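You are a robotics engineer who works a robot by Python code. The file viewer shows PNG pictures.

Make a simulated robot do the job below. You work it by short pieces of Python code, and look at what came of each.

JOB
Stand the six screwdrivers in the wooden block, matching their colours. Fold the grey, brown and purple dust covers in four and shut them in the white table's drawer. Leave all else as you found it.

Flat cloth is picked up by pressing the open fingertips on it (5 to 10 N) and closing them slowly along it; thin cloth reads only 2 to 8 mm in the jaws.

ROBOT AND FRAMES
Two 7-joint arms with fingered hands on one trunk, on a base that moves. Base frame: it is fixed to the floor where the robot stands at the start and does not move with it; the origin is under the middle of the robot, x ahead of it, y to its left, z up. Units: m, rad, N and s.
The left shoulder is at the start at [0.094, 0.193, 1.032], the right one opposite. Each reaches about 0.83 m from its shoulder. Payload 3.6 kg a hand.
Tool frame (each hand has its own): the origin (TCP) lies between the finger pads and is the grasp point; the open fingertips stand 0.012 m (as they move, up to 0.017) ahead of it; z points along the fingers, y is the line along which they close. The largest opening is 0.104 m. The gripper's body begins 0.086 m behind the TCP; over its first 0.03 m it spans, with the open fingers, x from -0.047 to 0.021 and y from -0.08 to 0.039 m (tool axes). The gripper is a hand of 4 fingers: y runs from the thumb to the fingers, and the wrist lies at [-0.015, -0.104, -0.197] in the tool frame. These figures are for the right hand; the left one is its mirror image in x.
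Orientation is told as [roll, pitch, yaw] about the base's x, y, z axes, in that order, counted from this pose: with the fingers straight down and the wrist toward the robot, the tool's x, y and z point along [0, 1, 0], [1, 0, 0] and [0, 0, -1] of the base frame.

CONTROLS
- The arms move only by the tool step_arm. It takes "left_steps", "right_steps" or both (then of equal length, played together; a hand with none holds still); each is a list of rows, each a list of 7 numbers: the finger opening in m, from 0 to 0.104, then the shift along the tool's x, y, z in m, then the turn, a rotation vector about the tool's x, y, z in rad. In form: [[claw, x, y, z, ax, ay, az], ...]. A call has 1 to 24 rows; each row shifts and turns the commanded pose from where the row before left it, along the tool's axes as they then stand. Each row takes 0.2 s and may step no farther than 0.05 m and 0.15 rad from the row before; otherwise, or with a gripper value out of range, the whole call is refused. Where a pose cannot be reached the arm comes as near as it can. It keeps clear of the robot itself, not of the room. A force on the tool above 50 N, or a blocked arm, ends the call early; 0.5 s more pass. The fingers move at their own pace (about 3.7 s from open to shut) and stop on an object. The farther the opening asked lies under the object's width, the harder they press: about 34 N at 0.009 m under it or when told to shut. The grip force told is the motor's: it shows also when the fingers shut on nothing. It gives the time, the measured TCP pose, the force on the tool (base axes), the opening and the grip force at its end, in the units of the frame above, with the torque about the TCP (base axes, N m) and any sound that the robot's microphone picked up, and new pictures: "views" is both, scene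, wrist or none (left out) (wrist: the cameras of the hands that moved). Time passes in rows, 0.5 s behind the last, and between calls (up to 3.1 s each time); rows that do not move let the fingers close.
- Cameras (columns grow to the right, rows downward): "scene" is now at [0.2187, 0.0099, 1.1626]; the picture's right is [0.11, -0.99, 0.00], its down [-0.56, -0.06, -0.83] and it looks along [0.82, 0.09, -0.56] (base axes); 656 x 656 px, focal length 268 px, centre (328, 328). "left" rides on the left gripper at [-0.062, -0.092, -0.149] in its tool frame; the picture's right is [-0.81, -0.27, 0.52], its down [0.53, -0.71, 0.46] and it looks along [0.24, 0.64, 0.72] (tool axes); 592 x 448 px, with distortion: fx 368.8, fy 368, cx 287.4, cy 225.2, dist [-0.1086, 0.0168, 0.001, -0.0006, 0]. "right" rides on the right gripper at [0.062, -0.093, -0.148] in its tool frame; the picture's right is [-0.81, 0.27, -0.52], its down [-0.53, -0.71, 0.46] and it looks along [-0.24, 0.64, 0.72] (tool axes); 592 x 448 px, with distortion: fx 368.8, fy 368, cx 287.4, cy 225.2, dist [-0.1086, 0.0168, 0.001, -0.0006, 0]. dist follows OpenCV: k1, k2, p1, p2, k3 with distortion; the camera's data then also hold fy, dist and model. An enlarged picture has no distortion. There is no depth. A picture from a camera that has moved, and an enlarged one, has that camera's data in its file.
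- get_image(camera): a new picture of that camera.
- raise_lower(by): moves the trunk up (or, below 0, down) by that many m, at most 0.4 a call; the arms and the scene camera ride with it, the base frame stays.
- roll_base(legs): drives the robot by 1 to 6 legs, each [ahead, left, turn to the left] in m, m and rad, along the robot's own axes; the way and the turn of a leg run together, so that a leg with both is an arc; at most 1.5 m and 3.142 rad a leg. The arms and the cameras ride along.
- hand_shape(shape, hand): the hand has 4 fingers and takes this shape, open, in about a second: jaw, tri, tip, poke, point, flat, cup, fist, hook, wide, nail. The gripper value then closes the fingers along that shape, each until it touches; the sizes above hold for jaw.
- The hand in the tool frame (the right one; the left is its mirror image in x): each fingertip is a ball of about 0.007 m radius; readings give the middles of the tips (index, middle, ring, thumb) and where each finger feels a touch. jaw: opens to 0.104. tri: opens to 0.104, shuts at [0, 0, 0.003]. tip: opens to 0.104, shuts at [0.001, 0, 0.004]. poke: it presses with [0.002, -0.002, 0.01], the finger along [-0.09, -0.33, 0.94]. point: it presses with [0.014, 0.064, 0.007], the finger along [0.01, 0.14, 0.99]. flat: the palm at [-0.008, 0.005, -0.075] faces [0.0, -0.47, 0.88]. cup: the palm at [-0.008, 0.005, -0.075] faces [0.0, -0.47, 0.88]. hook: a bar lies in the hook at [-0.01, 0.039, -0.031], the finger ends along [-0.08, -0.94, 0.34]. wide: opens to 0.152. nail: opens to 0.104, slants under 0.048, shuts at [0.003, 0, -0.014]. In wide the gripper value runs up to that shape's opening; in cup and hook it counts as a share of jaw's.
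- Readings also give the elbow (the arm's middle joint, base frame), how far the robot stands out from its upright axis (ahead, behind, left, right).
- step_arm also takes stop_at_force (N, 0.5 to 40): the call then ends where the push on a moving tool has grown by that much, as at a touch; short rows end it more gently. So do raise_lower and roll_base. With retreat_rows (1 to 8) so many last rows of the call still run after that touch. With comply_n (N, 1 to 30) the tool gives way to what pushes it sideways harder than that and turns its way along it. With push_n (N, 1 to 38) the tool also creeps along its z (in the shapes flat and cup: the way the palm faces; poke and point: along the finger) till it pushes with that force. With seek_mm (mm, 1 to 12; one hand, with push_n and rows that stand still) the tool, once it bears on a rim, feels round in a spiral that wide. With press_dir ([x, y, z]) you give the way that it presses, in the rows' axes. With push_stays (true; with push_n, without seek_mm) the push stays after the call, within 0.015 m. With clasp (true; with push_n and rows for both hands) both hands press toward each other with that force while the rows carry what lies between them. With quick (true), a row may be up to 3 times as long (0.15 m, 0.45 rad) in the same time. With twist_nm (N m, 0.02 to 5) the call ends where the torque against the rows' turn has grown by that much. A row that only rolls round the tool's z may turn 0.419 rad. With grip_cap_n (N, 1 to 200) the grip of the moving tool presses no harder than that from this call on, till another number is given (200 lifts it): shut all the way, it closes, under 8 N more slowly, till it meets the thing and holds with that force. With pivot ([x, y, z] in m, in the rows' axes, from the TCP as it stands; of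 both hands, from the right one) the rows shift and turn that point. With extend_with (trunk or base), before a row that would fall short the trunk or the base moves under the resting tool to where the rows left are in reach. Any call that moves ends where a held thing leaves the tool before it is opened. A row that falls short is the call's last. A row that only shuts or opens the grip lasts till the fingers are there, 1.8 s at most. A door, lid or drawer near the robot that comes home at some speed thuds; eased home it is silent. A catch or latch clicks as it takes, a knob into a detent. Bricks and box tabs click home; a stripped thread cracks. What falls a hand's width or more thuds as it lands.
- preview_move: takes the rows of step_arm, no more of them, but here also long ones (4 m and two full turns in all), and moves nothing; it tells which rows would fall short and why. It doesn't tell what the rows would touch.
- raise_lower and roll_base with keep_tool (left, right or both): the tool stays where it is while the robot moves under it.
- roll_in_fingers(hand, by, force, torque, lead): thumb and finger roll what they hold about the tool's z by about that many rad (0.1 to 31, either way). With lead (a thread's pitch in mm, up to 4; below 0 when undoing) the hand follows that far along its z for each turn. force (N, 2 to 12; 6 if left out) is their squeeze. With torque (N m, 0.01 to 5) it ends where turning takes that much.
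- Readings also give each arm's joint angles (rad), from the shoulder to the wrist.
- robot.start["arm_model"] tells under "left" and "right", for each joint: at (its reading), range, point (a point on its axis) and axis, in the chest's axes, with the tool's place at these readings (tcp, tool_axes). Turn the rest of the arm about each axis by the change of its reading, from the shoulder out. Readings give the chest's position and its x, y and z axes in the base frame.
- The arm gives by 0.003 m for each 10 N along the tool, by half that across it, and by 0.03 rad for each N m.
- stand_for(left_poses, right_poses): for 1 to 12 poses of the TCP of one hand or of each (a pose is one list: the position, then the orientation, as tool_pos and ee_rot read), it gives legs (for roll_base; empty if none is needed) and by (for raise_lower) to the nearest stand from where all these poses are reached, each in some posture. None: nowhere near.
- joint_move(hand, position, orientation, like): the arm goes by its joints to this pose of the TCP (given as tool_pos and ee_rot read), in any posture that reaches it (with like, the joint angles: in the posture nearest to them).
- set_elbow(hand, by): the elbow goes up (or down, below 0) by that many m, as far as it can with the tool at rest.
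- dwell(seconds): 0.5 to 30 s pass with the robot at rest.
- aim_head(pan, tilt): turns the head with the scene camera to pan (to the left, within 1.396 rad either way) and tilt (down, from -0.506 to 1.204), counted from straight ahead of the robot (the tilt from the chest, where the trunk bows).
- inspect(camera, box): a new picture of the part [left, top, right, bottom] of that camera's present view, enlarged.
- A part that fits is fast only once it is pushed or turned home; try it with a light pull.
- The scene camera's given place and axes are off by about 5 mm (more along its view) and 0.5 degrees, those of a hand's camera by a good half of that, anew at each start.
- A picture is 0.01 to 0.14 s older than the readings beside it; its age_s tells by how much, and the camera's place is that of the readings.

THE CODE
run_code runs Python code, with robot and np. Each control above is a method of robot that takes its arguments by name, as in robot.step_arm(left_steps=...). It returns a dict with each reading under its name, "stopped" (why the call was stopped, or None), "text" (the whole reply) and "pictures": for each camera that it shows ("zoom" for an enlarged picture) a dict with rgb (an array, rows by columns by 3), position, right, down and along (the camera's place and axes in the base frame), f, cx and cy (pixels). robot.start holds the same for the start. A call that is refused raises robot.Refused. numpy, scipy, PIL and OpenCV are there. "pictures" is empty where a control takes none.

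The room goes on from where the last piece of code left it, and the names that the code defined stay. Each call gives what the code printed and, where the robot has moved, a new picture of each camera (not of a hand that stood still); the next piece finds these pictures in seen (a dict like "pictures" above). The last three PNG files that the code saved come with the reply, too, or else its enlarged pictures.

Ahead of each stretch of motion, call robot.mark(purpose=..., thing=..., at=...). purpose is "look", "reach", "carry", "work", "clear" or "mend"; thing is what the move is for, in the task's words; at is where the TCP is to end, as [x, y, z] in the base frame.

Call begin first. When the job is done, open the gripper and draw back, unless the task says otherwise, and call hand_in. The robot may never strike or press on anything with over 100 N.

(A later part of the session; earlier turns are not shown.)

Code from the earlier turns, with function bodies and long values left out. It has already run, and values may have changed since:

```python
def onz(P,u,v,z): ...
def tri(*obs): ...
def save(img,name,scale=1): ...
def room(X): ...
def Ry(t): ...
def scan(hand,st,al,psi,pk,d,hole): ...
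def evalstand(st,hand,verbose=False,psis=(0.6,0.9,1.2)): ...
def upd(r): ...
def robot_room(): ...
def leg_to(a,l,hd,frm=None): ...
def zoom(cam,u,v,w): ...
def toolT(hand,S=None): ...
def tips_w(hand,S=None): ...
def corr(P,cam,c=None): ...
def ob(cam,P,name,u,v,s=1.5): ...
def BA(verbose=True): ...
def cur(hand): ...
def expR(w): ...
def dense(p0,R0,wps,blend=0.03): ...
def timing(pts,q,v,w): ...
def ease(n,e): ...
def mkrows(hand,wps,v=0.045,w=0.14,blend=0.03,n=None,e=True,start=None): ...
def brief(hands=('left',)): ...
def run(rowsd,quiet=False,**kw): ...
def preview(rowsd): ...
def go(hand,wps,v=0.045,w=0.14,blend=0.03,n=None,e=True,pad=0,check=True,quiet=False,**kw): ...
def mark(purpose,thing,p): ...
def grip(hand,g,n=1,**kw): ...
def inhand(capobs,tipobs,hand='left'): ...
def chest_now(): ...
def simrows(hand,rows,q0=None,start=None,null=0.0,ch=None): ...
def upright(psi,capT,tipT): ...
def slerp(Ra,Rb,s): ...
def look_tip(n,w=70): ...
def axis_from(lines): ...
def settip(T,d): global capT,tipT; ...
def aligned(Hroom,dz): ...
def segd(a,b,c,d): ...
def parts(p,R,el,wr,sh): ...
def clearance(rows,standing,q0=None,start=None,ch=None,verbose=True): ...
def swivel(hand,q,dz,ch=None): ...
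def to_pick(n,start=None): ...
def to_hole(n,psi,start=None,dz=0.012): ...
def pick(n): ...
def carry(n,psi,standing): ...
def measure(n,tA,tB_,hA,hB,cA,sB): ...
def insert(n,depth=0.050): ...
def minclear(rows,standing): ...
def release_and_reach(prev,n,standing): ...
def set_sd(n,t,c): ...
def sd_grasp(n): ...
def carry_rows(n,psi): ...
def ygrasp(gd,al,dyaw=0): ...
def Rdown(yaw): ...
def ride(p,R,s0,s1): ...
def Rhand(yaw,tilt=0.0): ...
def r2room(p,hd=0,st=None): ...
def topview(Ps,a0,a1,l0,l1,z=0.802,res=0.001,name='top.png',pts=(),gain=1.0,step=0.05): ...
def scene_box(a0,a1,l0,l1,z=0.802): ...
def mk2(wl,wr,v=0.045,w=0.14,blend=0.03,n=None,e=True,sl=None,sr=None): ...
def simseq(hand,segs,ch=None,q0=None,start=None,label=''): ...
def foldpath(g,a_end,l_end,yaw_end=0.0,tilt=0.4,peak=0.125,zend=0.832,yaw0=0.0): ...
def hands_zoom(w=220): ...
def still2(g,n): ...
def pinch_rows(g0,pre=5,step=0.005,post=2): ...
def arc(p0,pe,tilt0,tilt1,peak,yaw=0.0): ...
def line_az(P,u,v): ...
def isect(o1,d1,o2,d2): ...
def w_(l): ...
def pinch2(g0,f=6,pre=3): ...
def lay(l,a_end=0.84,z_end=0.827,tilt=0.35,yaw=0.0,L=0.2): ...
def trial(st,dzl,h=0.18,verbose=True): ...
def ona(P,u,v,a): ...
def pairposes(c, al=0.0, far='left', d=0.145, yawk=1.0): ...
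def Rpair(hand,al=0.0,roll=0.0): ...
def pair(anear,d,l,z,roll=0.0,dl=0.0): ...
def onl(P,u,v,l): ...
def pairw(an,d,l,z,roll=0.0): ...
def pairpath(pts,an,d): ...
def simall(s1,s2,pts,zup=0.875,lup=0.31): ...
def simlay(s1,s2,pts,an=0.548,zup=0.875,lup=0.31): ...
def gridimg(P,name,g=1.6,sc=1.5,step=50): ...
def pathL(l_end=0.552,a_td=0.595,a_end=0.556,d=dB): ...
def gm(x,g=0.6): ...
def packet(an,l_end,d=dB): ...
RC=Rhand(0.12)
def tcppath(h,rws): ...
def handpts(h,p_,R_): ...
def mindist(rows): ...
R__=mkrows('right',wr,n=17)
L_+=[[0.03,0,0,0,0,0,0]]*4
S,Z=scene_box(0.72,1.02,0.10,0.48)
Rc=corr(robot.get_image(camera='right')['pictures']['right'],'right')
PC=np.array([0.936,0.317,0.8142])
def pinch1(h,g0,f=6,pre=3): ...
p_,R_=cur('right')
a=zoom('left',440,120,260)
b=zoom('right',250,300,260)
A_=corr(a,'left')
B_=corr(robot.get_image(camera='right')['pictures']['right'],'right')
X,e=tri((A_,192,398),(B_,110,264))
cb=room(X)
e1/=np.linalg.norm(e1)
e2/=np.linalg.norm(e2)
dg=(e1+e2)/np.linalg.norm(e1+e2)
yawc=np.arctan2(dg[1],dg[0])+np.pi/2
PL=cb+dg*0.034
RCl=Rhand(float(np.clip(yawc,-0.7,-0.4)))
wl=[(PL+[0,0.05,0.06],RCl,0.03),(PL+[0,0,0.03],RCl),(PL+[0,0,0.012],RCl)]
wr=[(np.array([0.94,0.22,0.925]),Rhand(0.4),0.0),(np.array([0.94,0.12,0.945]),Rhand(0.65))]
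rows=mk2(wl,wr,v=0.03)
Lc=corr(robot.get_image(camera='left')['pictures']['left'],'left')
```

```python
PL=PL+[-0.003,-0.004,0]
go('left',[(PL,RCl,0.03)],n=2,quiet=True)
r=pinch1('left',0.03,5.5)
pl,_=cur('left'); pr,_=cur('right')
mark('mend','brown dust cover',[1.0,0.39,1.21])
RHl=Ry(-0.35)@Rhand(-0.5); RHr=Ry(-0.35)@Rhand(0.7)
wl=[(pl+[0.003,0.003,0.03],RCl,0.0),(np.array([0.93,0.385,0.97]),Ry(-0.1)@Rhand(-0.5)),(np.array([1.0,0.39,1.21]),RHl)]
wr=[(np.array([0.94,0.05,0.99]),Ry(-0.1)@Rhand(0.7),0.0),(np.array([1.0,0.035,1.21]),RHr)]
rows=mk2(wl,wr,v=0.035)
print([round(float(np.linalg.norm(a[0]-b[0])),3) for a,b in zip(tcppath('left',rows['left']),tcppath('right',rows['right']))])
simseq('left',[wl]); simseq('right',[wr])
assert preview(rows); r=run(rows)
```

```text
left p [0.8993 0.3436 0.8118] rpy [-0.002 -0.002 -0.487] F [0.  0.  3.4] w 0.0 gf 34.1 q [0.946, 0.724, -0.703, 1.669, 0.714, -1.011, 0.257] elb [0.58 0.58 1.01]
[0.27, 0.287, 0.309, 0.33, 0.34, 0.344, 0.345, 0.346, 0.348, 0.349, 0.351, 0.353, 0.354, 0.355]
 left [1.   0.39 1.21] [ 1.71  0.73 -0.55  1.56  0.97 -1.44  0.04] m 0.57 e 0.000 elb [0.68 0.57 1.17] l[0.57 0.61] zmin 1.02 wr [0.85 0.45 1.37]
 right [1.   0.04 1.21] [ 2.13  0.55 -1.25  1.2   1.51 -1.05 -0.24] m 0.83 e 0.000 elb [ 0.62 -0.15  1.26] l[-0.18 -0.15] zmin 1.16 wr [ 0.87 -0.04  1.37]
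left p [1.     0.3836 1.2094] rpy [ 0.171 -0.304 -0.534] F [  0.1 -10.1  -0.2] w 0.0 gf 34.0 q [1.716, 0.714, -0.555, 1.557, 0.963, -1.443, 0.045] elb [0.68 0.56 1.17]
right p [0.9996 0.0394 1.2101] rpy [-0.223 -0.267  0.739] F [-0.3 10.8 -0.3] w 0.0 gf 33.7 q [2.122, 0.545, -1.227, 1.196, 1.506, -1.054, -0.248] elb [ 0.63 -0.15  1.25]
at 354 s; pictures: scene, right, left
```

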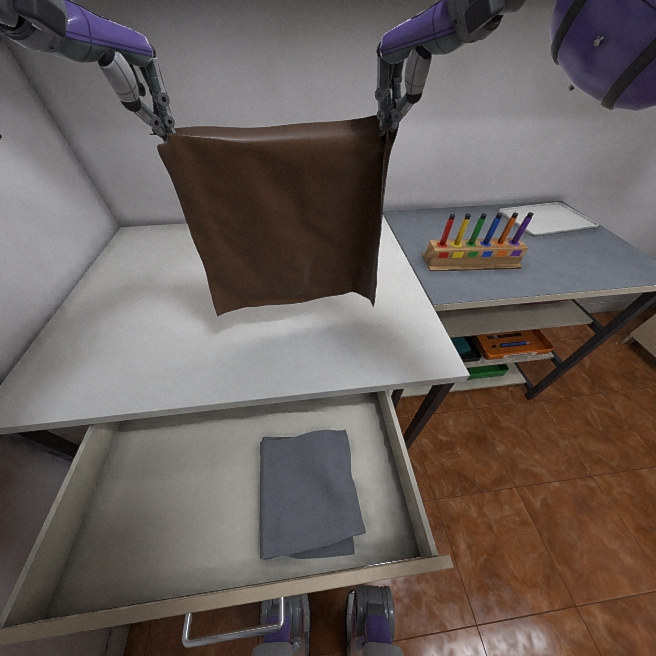

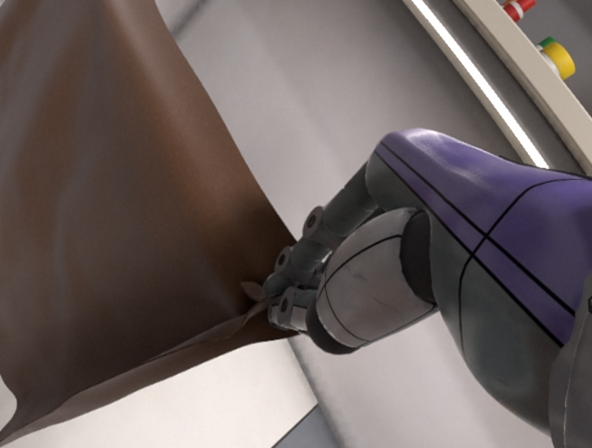

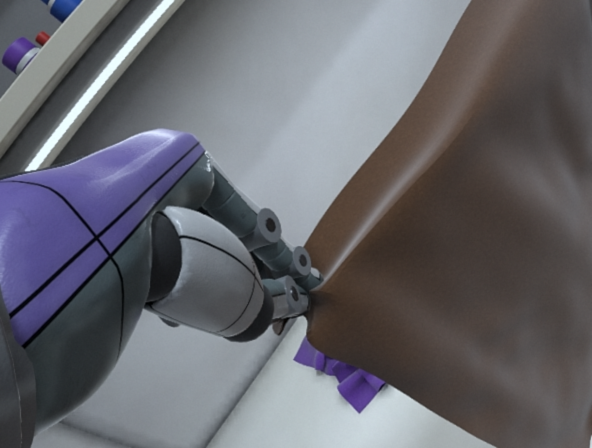

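```python
pl,Rl_=cur('left'); pr,Rr_=cur('right')
rows={'left':[[0.0]+(Rl_.T@np.array([0,-0.007,0])).tolist()+[0,0,0]],'right':[[0.0]+(Rr_.T@np.array([0,0.007,0])).tolist()+[0,0,0]]}
r=run(rows)
Zs=corr(zoom('scene',285,215,270),'scene'); gridimg(Zs,'z1.png',2.0)
Z2=corr(zoom('scene',385,150,110),'scene'); save(gm(Z2['rgb'],0.5),'z2.png',1.2)
```

```text
left p [1.0003 0.3802 1.2091] rpy [ 0.176 -0.302 -0.53 ] F [-0.2 -3.6 -0.2] w 0.0 gf 33.5 q [1.717, 0.705, -0.562, 1.56, 0.949, -1.449, 0.054] elb [0.68 0.56 1.17]
right p [1.0004 0.0431 1.2105] rpy [-0.225 -0.265  0.733] F [-0.   3.6 -0.6] w 0.0 gf 34.1 q [2.124, 0.536, -1.23, 1.197, 1.491, -1.054, -0.23] elb [ 0.63 -0.15  1.26]
at 359 s; pictures: scene, right, left, z1.png, z2.png
```

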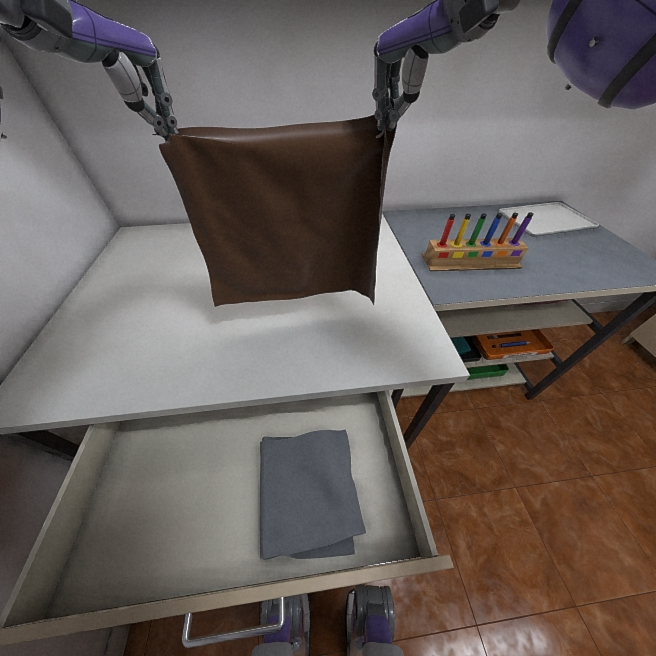

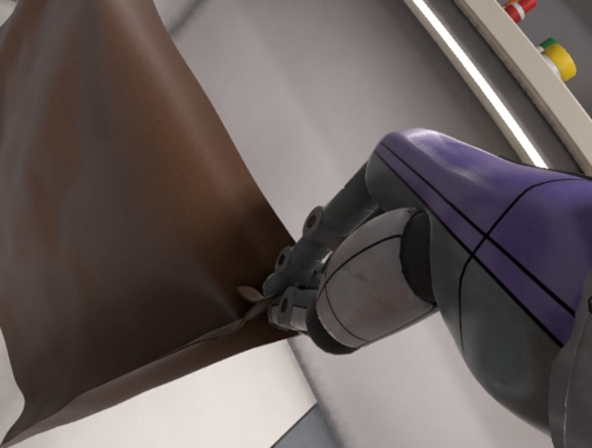

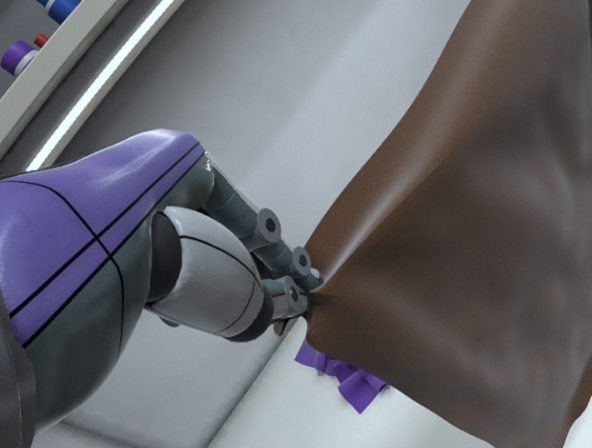

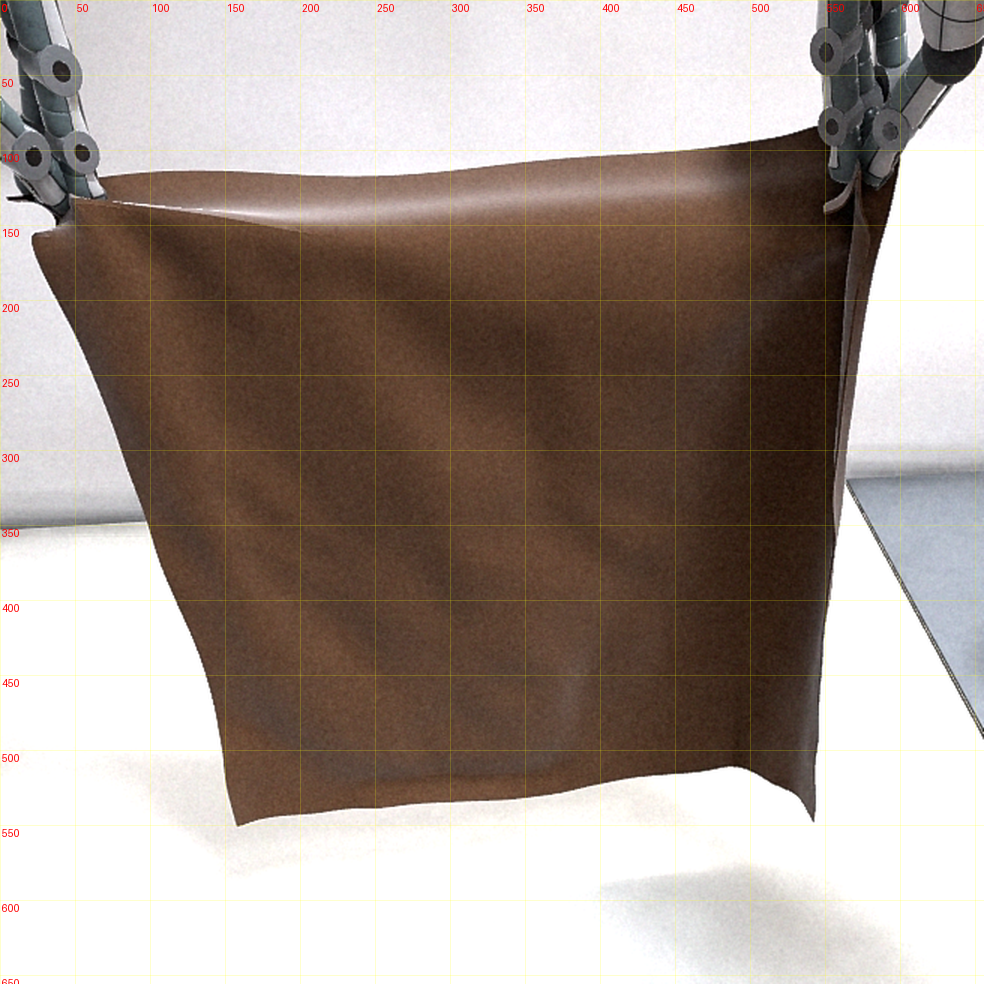

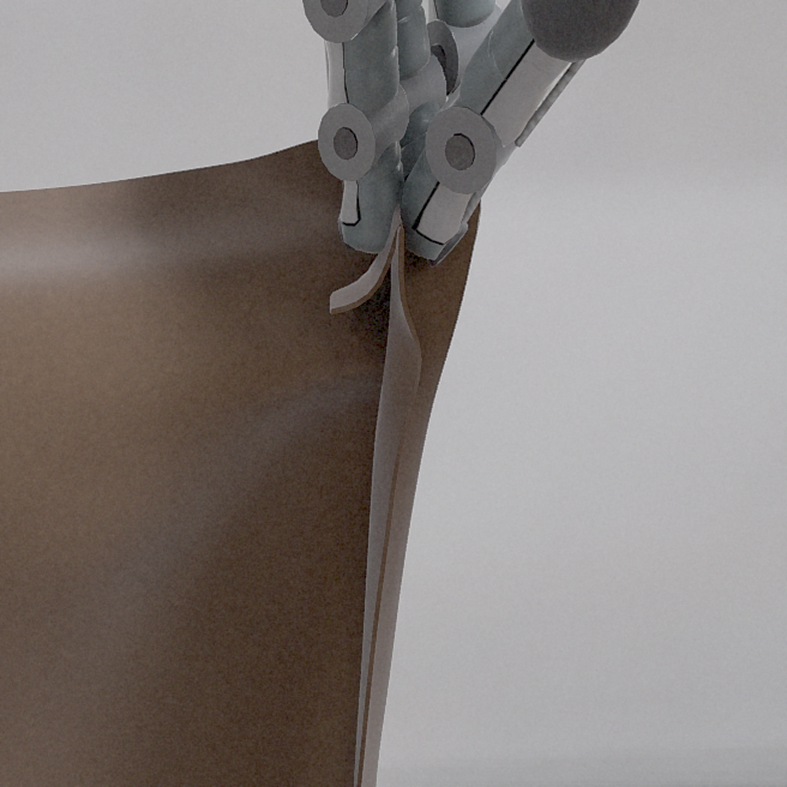

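```python
for uv in [(158,550),(250,538),(350,531),(490,511),(520,523),(542,547)]:
    print(uv,[room(onz(Zs,*uv,z)).round(3)[:2] for z in (0.84,0.85,0.86)])
Lc=corr(robot.get_image(camera='left')['pictures']['left'],'left'); Rc=corr(robot.get_image(camera='right')['pictures']['right'],'right')
X,e=tri((Zs,490,511),(Rc,24,404)); print(room(X).round(3),e)
X,e=tri((Zs,542,547),(Rc,-3,452)); print(room(X).round(3),e)
for y,t in [(1.6,0.4),(1.6,0.55),(1.8,0.55),(1.9,0.7)]:
    Rr=lambda tt:Ry(-tt)@Rhand(y)
    print('--',y,t)
    simseq('right',[[(np.array([1.01,0.03,1.19]),Rr(t))],[(np.array([0.97,0.03,1.15]),Rr(t)),(np.array([0.76,0.03,0.94]),Rr(0.2))],[(np.array([0.93,0.03,0.83]),Rr(0.3))]])
```

```text
(158, 550) [array([1.011, 0.423]), array([1.   , 0.418]), array([0.989, 0.413])]
(250, 538) [array([1.018, 0.329]), array([1.007, 0.326]), array([0.995, 0.323])]
(350, 531) [array([1.015, 0.223]), array([1.004, 0.223]), array([0.993, 0.222])]
(490, 511) [array([1.029, 0.069]), array([1.017, 0.072]), array([1.006, 0.074])]
(520, 523) [array([1.005, 0.04 ]), array([0.994, 0.043]), array([0.984, 0.047])]
(542, 547) [array([0.966, 0.025]), array([0.956, 0.029]), array([0.946, 0.032])]
[0.997 0.076 0.868] [0.0006, 0.0006]
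[0.963 0.035 0.848] [0.0087, 0.0087]
-- 1.6 0.4
 right [1.01 0.03 1.19] [ 2.19  0.23 -1.13  0.44  1.82 -1.52 -1.57] m 0.27 e 0.014 elb [ 0.66 -0.06  1.28] l[-0.15 -0.04] zmin 1.25 wr [ 0.94 -0.07  1.37]
 right [0.76 0.03 0.94] [ 1.53  1.01 -1.22  1.93  1.73 -1.06 -1.02] m 0.51 e 0.000 elb [ 0.51 -0.25  1.13] l[-0.25 -0.08] zmin 1.13 wr [ 0.74 -0.07  1.14]
 right [0.93 0.03 0.83] [ 1.5   0.48 -1.21  0.94  1.79 -1.04 -1.63] m 0.68 e 0.000 elb [ 0.61 -0.13  1.08] l[-0.24 -0.13] zmin 1.08 wr [ 0.89 -0.07  1.02]
-- 1.6 0.55
 right [1.01 0.03 1.19] [ 2.13  0.34 -1.12  0.69  1.81 -1.38 -1.54] m 0.63 e 0.000 elb [ 0.65 -0.1   1.26] l[-0.15 -0.10] zmin 1.25 wr [ 0.92 -0.07  1.37]
 right [0.76 0.03 0.94] [ 1.56  1.02 -1.26  1.93  1.74 -1.05 -1.02] m 0.58 e 0.000 elb [ 0.51 -0.25  1.14] l[-0.25 -0.13] zmin 1.14 wr [ 0.74 -0.07  1.14]
 right [0.93 0.03 0.83] [ 1.52  0.48 -1.24  0.94  1.81 -1.03 -1.63] m 0.68 e 0.000 elb [ 0.61 -0.13  1.08] l[-0.24 -0.13] zmin 1.08 wr [ 0.89 -0.07  1.02]
-- 1.8 0.55
 right [1.01 0.03 1.19] [ 2.23  0.14 -1.14  0.25  1.81 -1.55 -1.9 ] m 0.22 e 0.000 elb [ 0.66 -0.03  1.29] l[-0.15 -0.03] zmin 1.25 wr [ 0.94 -0.07  1.38]
 right [0.76 0.03 0.94] [ 1.57  0.95 -1.24  1.86  1.8  -1.19 -1.21] m 0.53 e 0.000 elb [ 0.53 -0.24  1.13] l[-0.24 -0.10] zmin 1.13 wr [ 0.76 -0.07  1.14]
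 right [0.93 0.03 0.83] [ 1.56  0.39 -1.24  0.78  1.81 -1.18 -1.84] m 0.75 e 0.000 elb [ 0.63 -0.11  1.09] l[-0.23 -0.11] zmin 1.09 wr [ 0.91 -0.07  1.03]
-- 1.9 0.7
 right [1.01 0.03 1.19] [ 2.13  0.35 -1.14  0.73  1.78 -1.42 -1.82] m 0.59 e 0.000 elb [ 0.65 -0.1   1.26] l[-0.15 -0.10] zmin 1.25 wr [ 0.92 -0.06  1.37]
 right [0.76 0.03 0.94] [ 1.61  0.93 -1.27  1.82  1.83 -1.24 -1.31] m 0.63 e 0.000 elb [ 0.53 -0.24  1.14] l[-0.24 -0.13] zmin 1.14 wr [ 0.77 -0.06  1.14]
 right [0.93 0.03 0.83] [ 1.59  0.35 -1.28  0.7   1.83 -1.24 -1.95] m 0.66 e 0.000 elb [ 0.64 -0.09  1.1 ] l[-0.23 -0.09] zmin 1.10 wr [ 0.92 -0.06  1.03]
at 359 s; pictures: none, as the robot has not moved
```

```python
mark('work','brown dust cover',[1.01,0.383,1.18])
FL=lambda t:Ry(-t)@Rhand(-0.6); FR=lambda t:Ry(-t)@Rhand(1.8)
wl=[(np.array([1.005,0.377,1.195]),FL(0.4),0.0),(np.array([1.01,0.383,1.18]),FL(0.45))]
wr=[(np.array([1.005,0.04,1.195]),Ry(-0.5)@Rhand(1.25),0.0),(np.array([1.01,0.03,1.18]),FR(0.62))]
rows=mk2(wl,wr); print(len(rows['left'])); assert preview(rows); r=run(rows)
Zs=corr(zoom('scene',285,230,270),'scene'); gridimg(Zs,'z1.png',2.0)
```

```text
10
left p [1.0102 0.3826 1.1807] rpy [ 0.264 -0.37  -0.646] F [-0.2 -3.1 -0.1] w 0.0 gf 33.3 q [1.587, 0.752, -0.534, 1.618, 0.955, -1.281, -0.059] elb [0.67 0.57 1.14]
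right p [1.0095 0.0296 1.1796] rpy [-0.613  0.131  1.759] F [-0.5  3.9 -0.4] w 0.0 gf 34.1 q [2.112, 0.33, -1.112, 0.681, 1.785, -1.426, -1.747] elb [ 0.66 -0.09  1.26]
at 362 s; pictures: scene, right, left, z1.png
```

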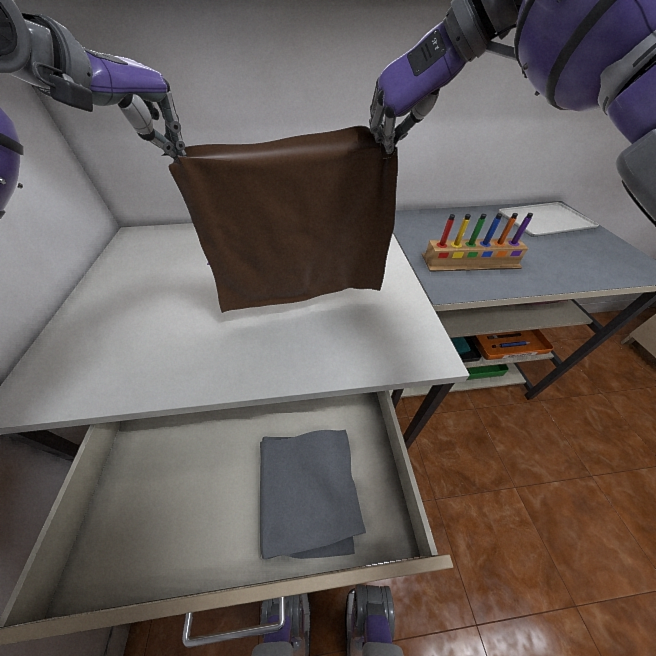

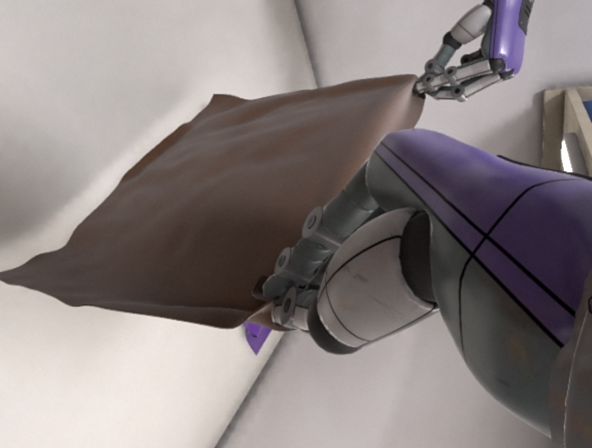

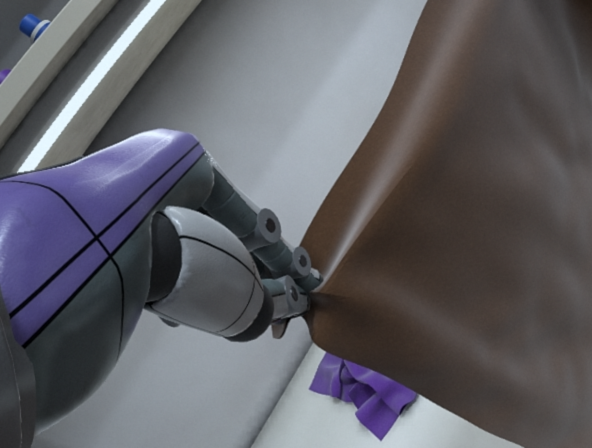

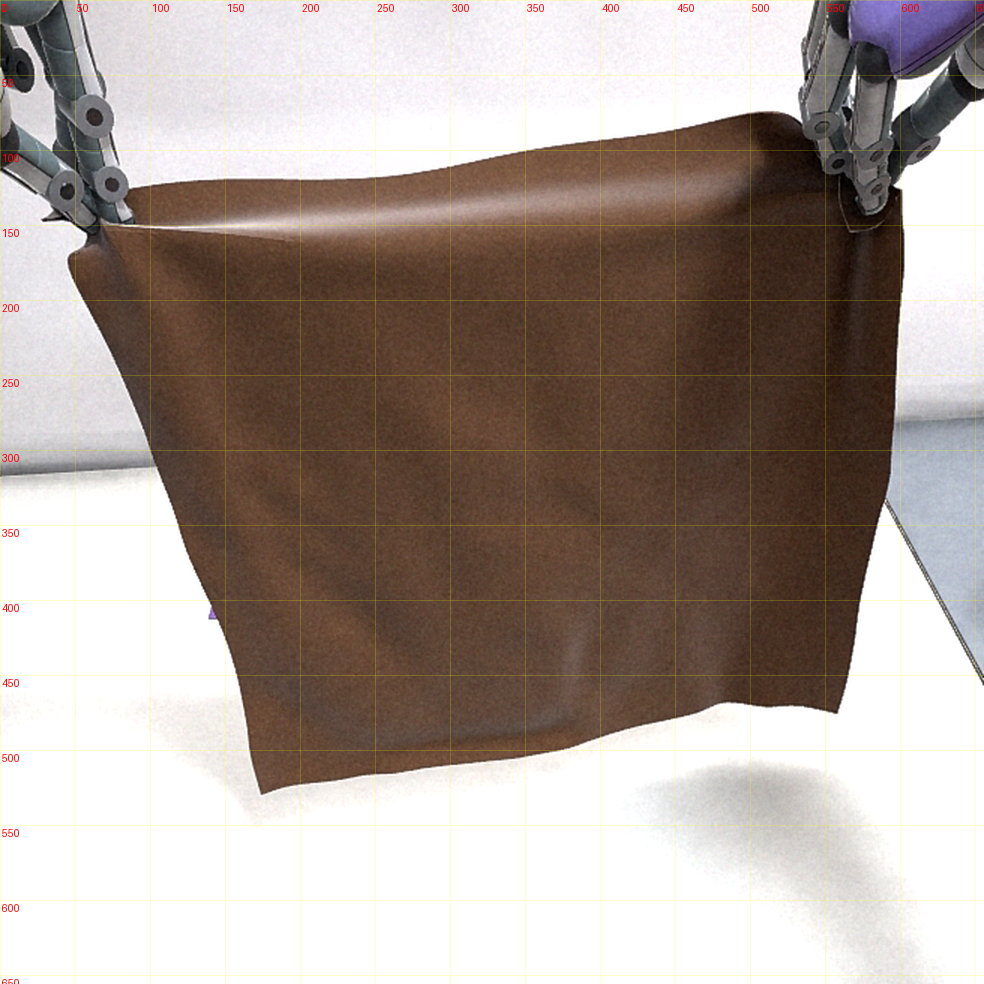

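```python
LLc,LRc=0.381,0.031
def dr(pts):
    return [(np.array([a,LLc,z]),FL(tl),0.0) for a,z,tl,tr in pts],[(np.array([a-0.005,LRc,z-0.003]),FR(tr),0.0) for a,z,tl,tr in pts]
wl,wr=dr([(0.975,1.158,0.42,0.58),(0.935,1.128,0.38,0.52),(0.76,0.945,0.2,0.25)])
mark('work','brown dust cover',wl[-1][0])
rows=mk2(wl,wr,v=0.028); print(len(rows['left'])); simseq('left',[wl]); assert preview(rows); r=run(rows)
S,Z=scene_box(0.74,1.06,-0.05,0.47)
topview([S,Z],0.72,1.08,-0.08,0.50,z=0.803,res=0.0006,name='top.png',gain=1.5)
```

```text
14
 left [0.76 0.38 0.94] [ 0.48  1.29 -0.34  2.48  0.67 -0.97  0.59] m 0.03 e 0.000 elb [0.48 0.69 1.12] l[0.59 0.69] zmin 1.10 wr [0.64 0.45 1.12]
left p [0.7603 0.383  0.9445] rpy [ 0.115 -0.162 -0.611] F [-0.2 -2.1  0. ] w 0.0 gf 33.7 q [0.49, 1.312, -0.349, 2.477, 0.67, -0.951, 0.597] elb [0.48 0.69 1.12]
right p [0.7549 0.0308 0.9423] rpy [-0.246  0.059  1.791] F [-0.2  3.   0.2] w 0.0 gf 34.1 q [1.587, 0.997, -1.274, 1.925, 1.773, -1.122, -1.203] elb [ 0.52 -0.25  1.14]
at 365 s; pictures: scene, right, left, top.png
```

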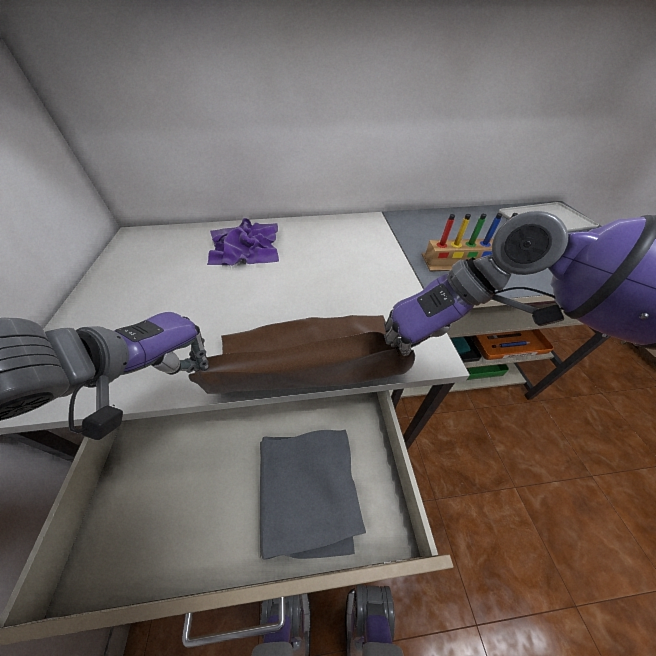

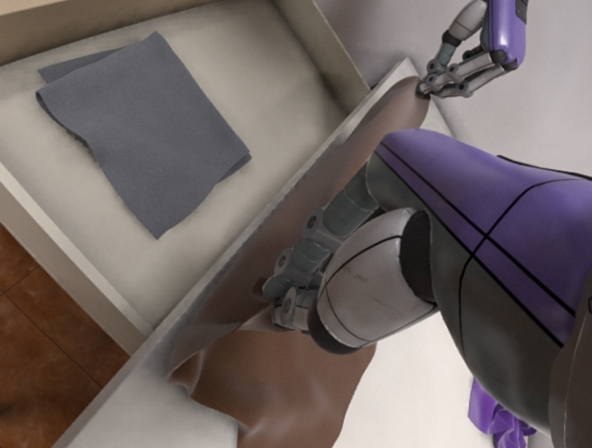

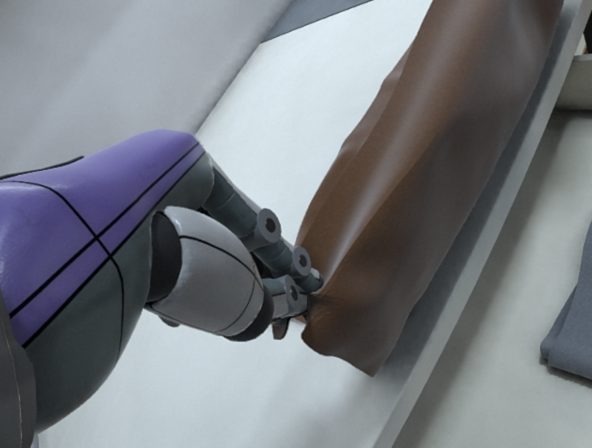

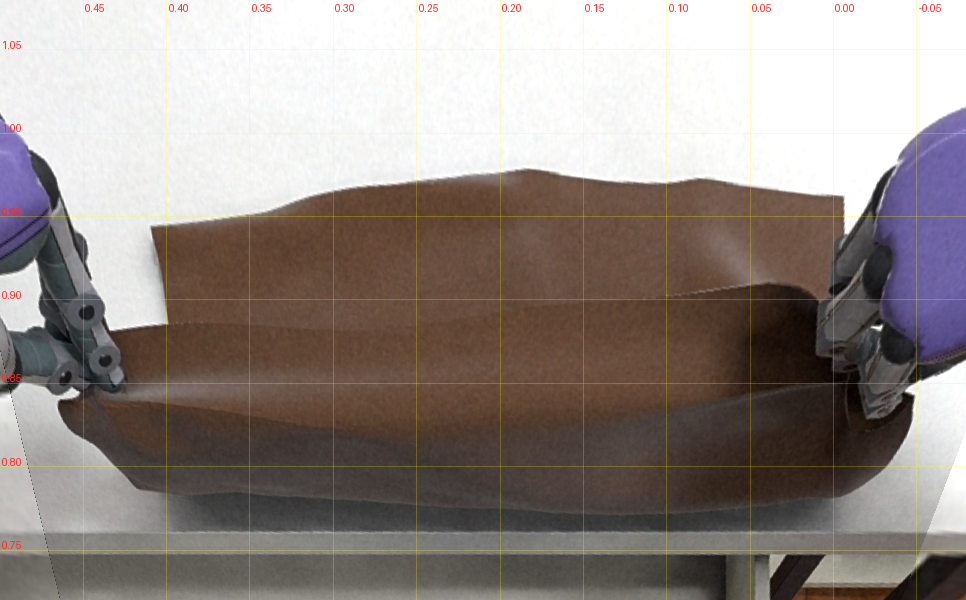

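```python
P=[(0.815,0.931,0.22),(0.87,0.892,0.26),(0.902,0.85,0.3),(0.914,0.826,0.3)]
wl=[(np.array([a,0.381,z]),FL(t),0.0) for a,z,t in P]
wr=[(np.array([a+0.002,0.03,z-0.002]),FR(t),0.0) for a,z,t in P]
mark('work','brown dust cover',wl[-1][0])
rows=mk2(wl,wr,v=0.025); print(len(rows['left'])); assert preview(rows); r=run(rows)
S,Z=scene_box(0.74,1.06,-0.05,0.47)
topview([S,Z],0.72,1.08,-0.08,0.50,z=0.805,res=0.0006,name='top.png',gain=1.8)
hands_zoom(300)
```

```text
10
left p [0.9138 0.3813 0.8254] rpy [ 0.173 -0.241 -0.619] F [ 0.1 -2.5  0.1] w 0.0 gf 34.6 q [0.78, 0.843, -0.613, 1.751, 0.616, -0.693, 0.126] elb [0.54 0.61 1.01]
right p [0.9154 0.0286 0.8223] rpy [-0.284  0.068  1.789] F [-0.2  3.7  0.2] w 0.0 gf 34.2 q [1.529, 0.449, -1.255, 0.888, 1.801, -1.155, -1.798] elb [ 0.62 -0.12  1.09]
at 368 s; pictures: scene, right, left, top.png, hands.png
```

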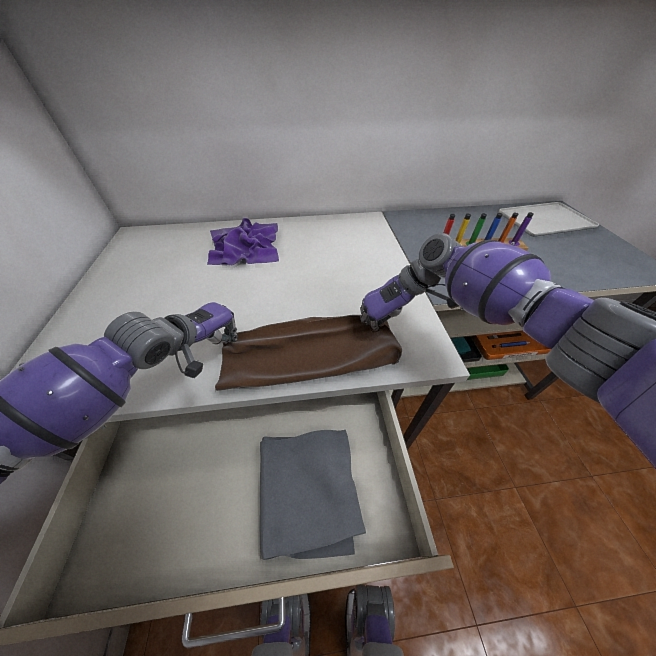

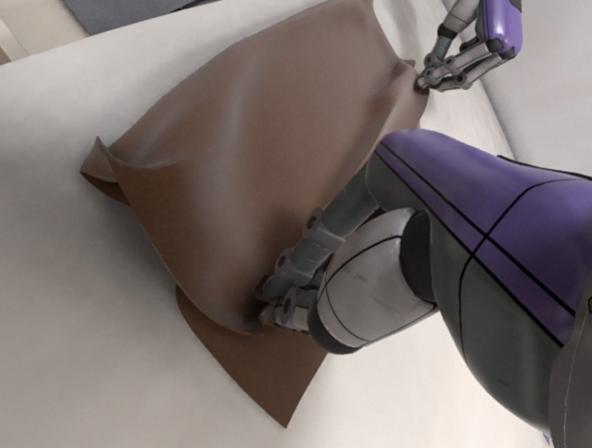

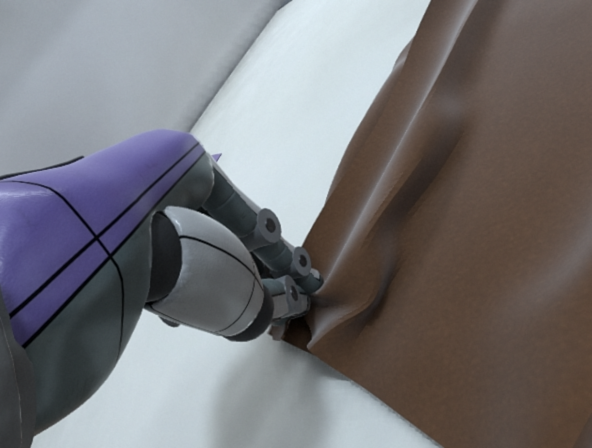

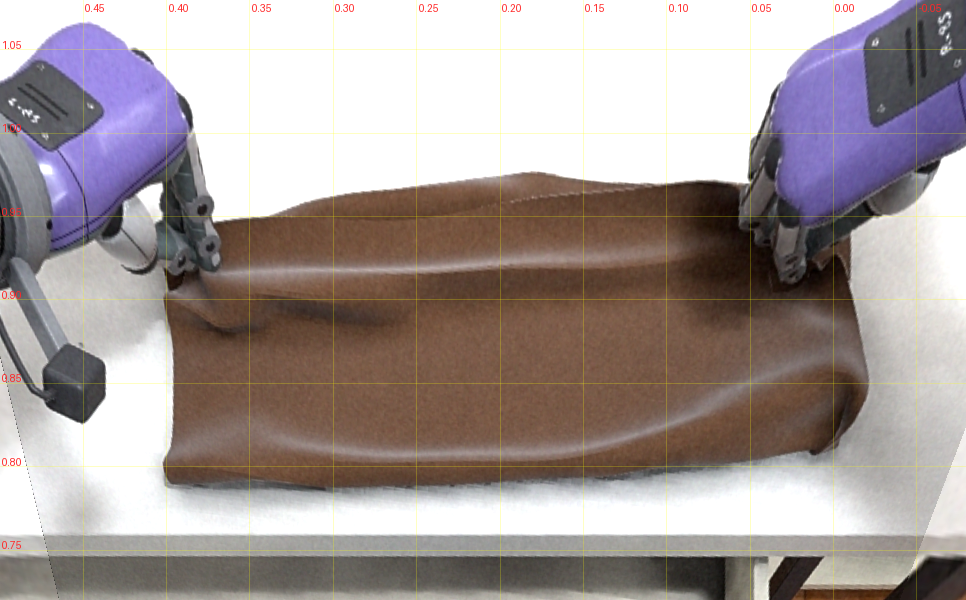

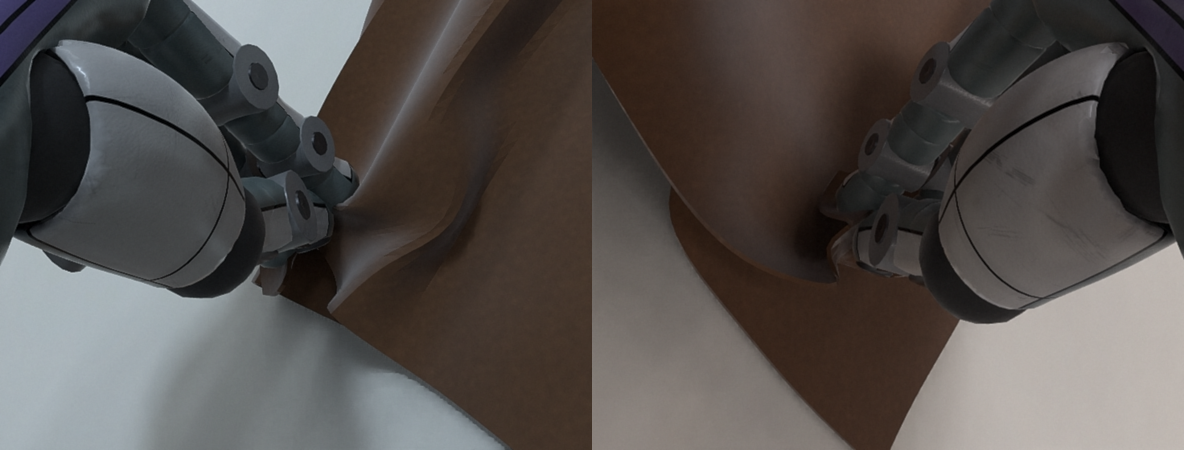

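```python
a=zoom('left',370,360,230); b=zoom('right',170,260,300); c=zoom('scene',250,358,100); d_=zoom('scene',370,340,100); e_=zoom('left',380,130,200)
save(np.hstack([gm(a['rgb'],0.5)[:446],gm(e_['rgb'],0.5)[:446]]),'z1.png',1.3); save(gm(b['rgb'],0.5),'z2.png',1.5); save(np.hstack([gm(c['rgb'],0.5),gm(d_['rgb'],0.5)]),'z3.png',1.1)
```

```text
at 368 s; pictures: z1.png, z2.png, z3.png
```

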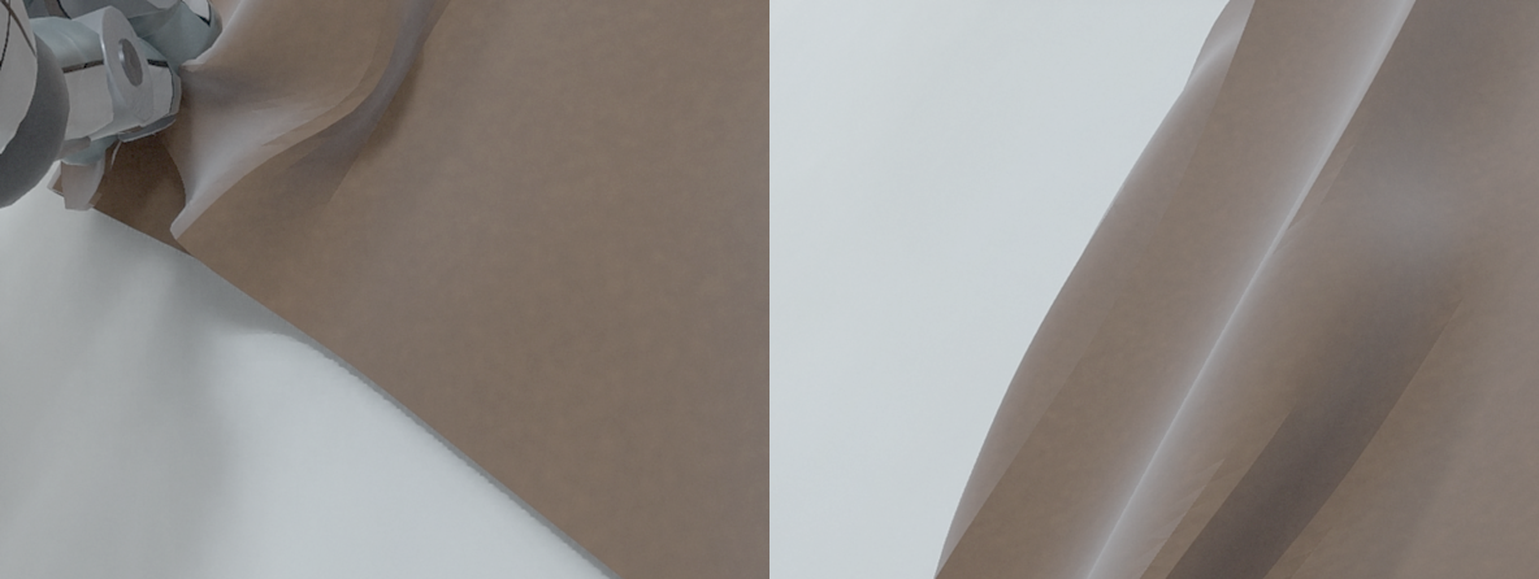

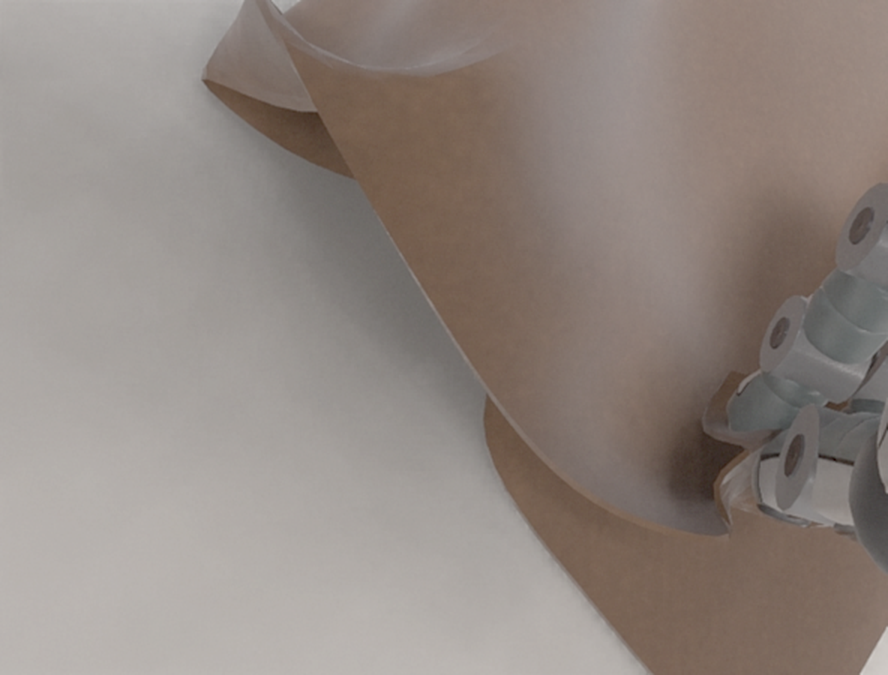

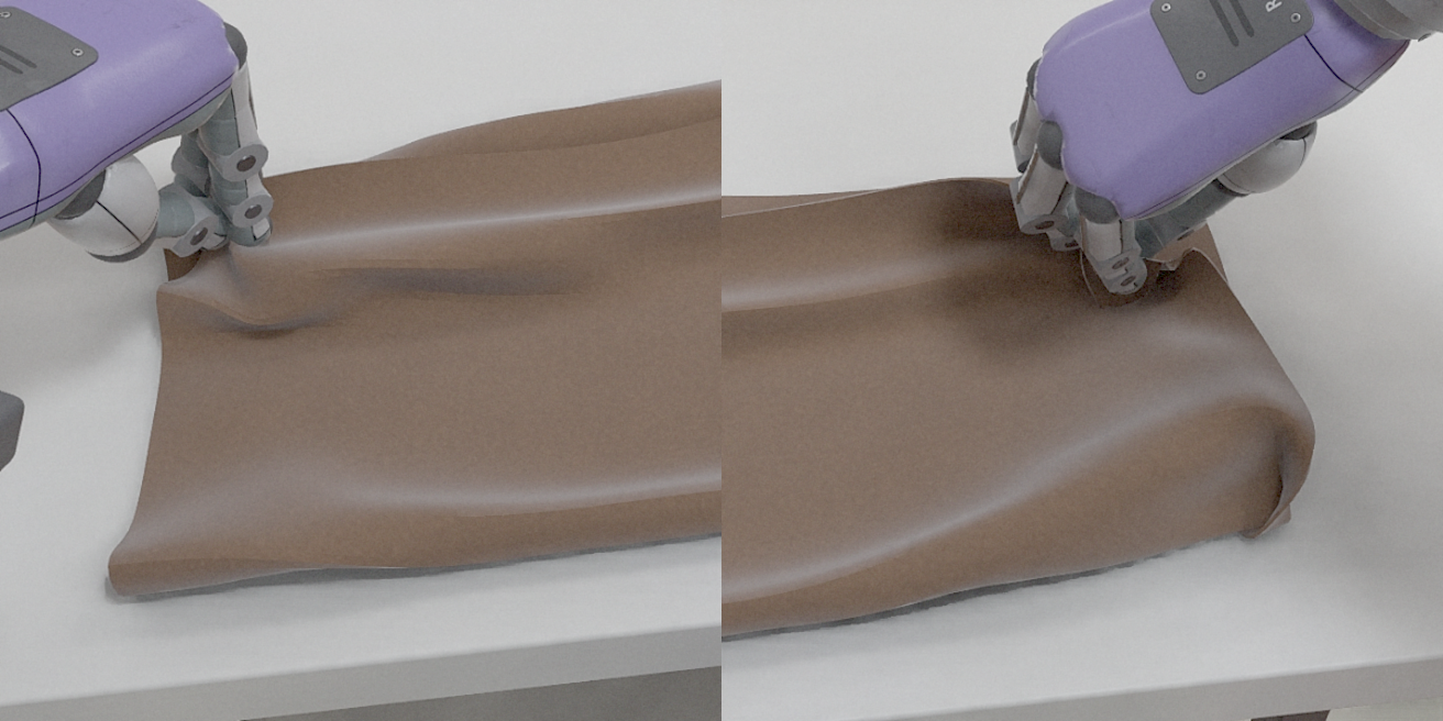

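```python
pl,Rl_=cur('left'); pr,Rr_=cur('right')
mark('clear','brown dust cover',[0.94,0.37,0.90])
run(still2(0.03,1),quiet=True)
wl=[(pl+[0.004,0.003,0.035],Rl_,0.03),(np.array([0.935,0.375,0.90]),Ry(-0.15)@Rhand(-0.85),0.04)]
wr=[(pr+[0.008,-0.012,0.04],Rr_,0.03),(np.array([0.905,0.025,0.90]),Ry(-0.15)@Rhand(1.7),0.04)]
rows=mk2(wl,wr,v=0.03); assert preview(rows); r=run(rows)
S,Z=scene_box(0.74,1.06,-0.05,0.47)
topview([S,Z],0.72,1.08,-0.08,0.50,z=0.805,res=0.0006,name='top.png',gain=1.8)
```

```text
left p [0.9353 0.3741 0.9009] rpy [ 0.112 -0.099 -0.857] F [-0.1  0.1  0. ] w 0.0402 gf 0.0 q [1.136, 0.869, -0.714, 1.625, 1.161, -0.965, -0.304] elb [0.6  0.61 1.06]
right p [0.9042 0.0251 0.9005] rpy [-0.152  0.016  1.699] F [-0.4  0.8  0.4] w 0.0402 gf 0.0 q [1.653, 0.515, -1.258, 1.0, 1.861, -1.297, -1.529] elb [ 0.62 -0.14  1.12]
at 370 s; pictures: scene, right, left, top.png
```

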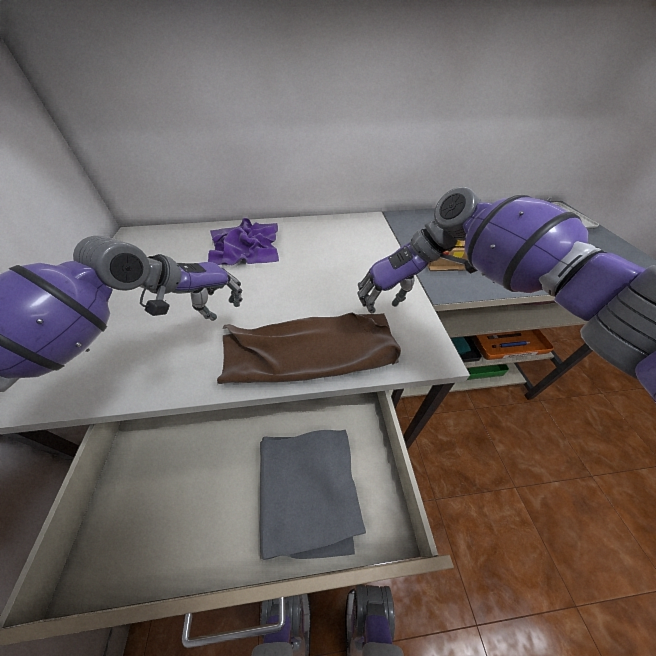

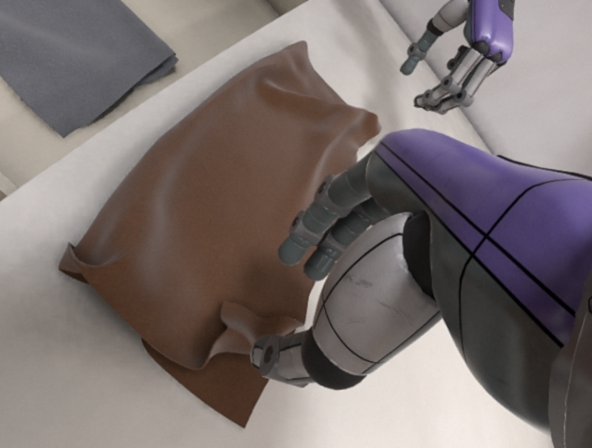

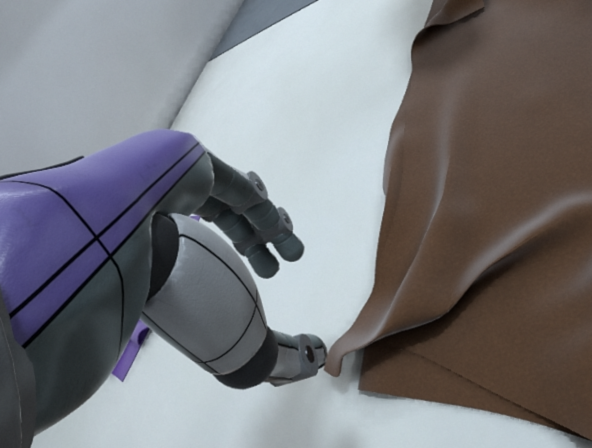

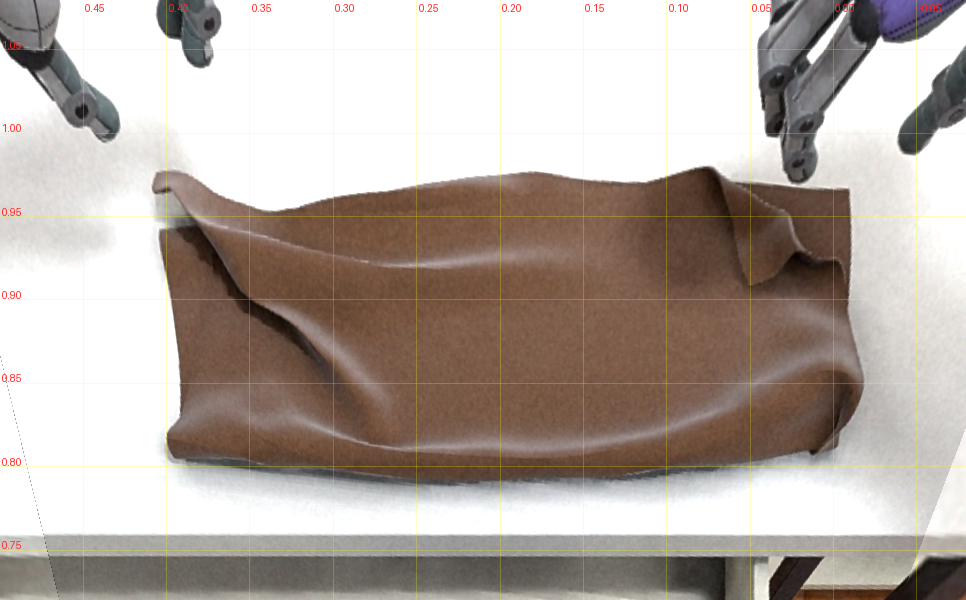

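```python
S,Z=scene_box(0.74,1.06,-0.05,0.47)
topview([S,Z],0.72,1.08,-0.08,0.50,z=0.805,res=0.0006,name='top.png',gain=1.8)
Lc=corr(robot.get_image(camera='left')['pictures']['left'],'left'); Rc=corr(robot.get_image(camera='right')['pictures']['right'],'right')
a=corr(zoom('left',440,230,300),'left'); b=corr(zoom('right',220,330,260),'right')
gridimg(a,'z1.png',1.6,1.5); gridimg(b,'z2.png',1.8,1.5)
```

```text
at 370 s; pictures: top.png, z1.png, z2.png
```

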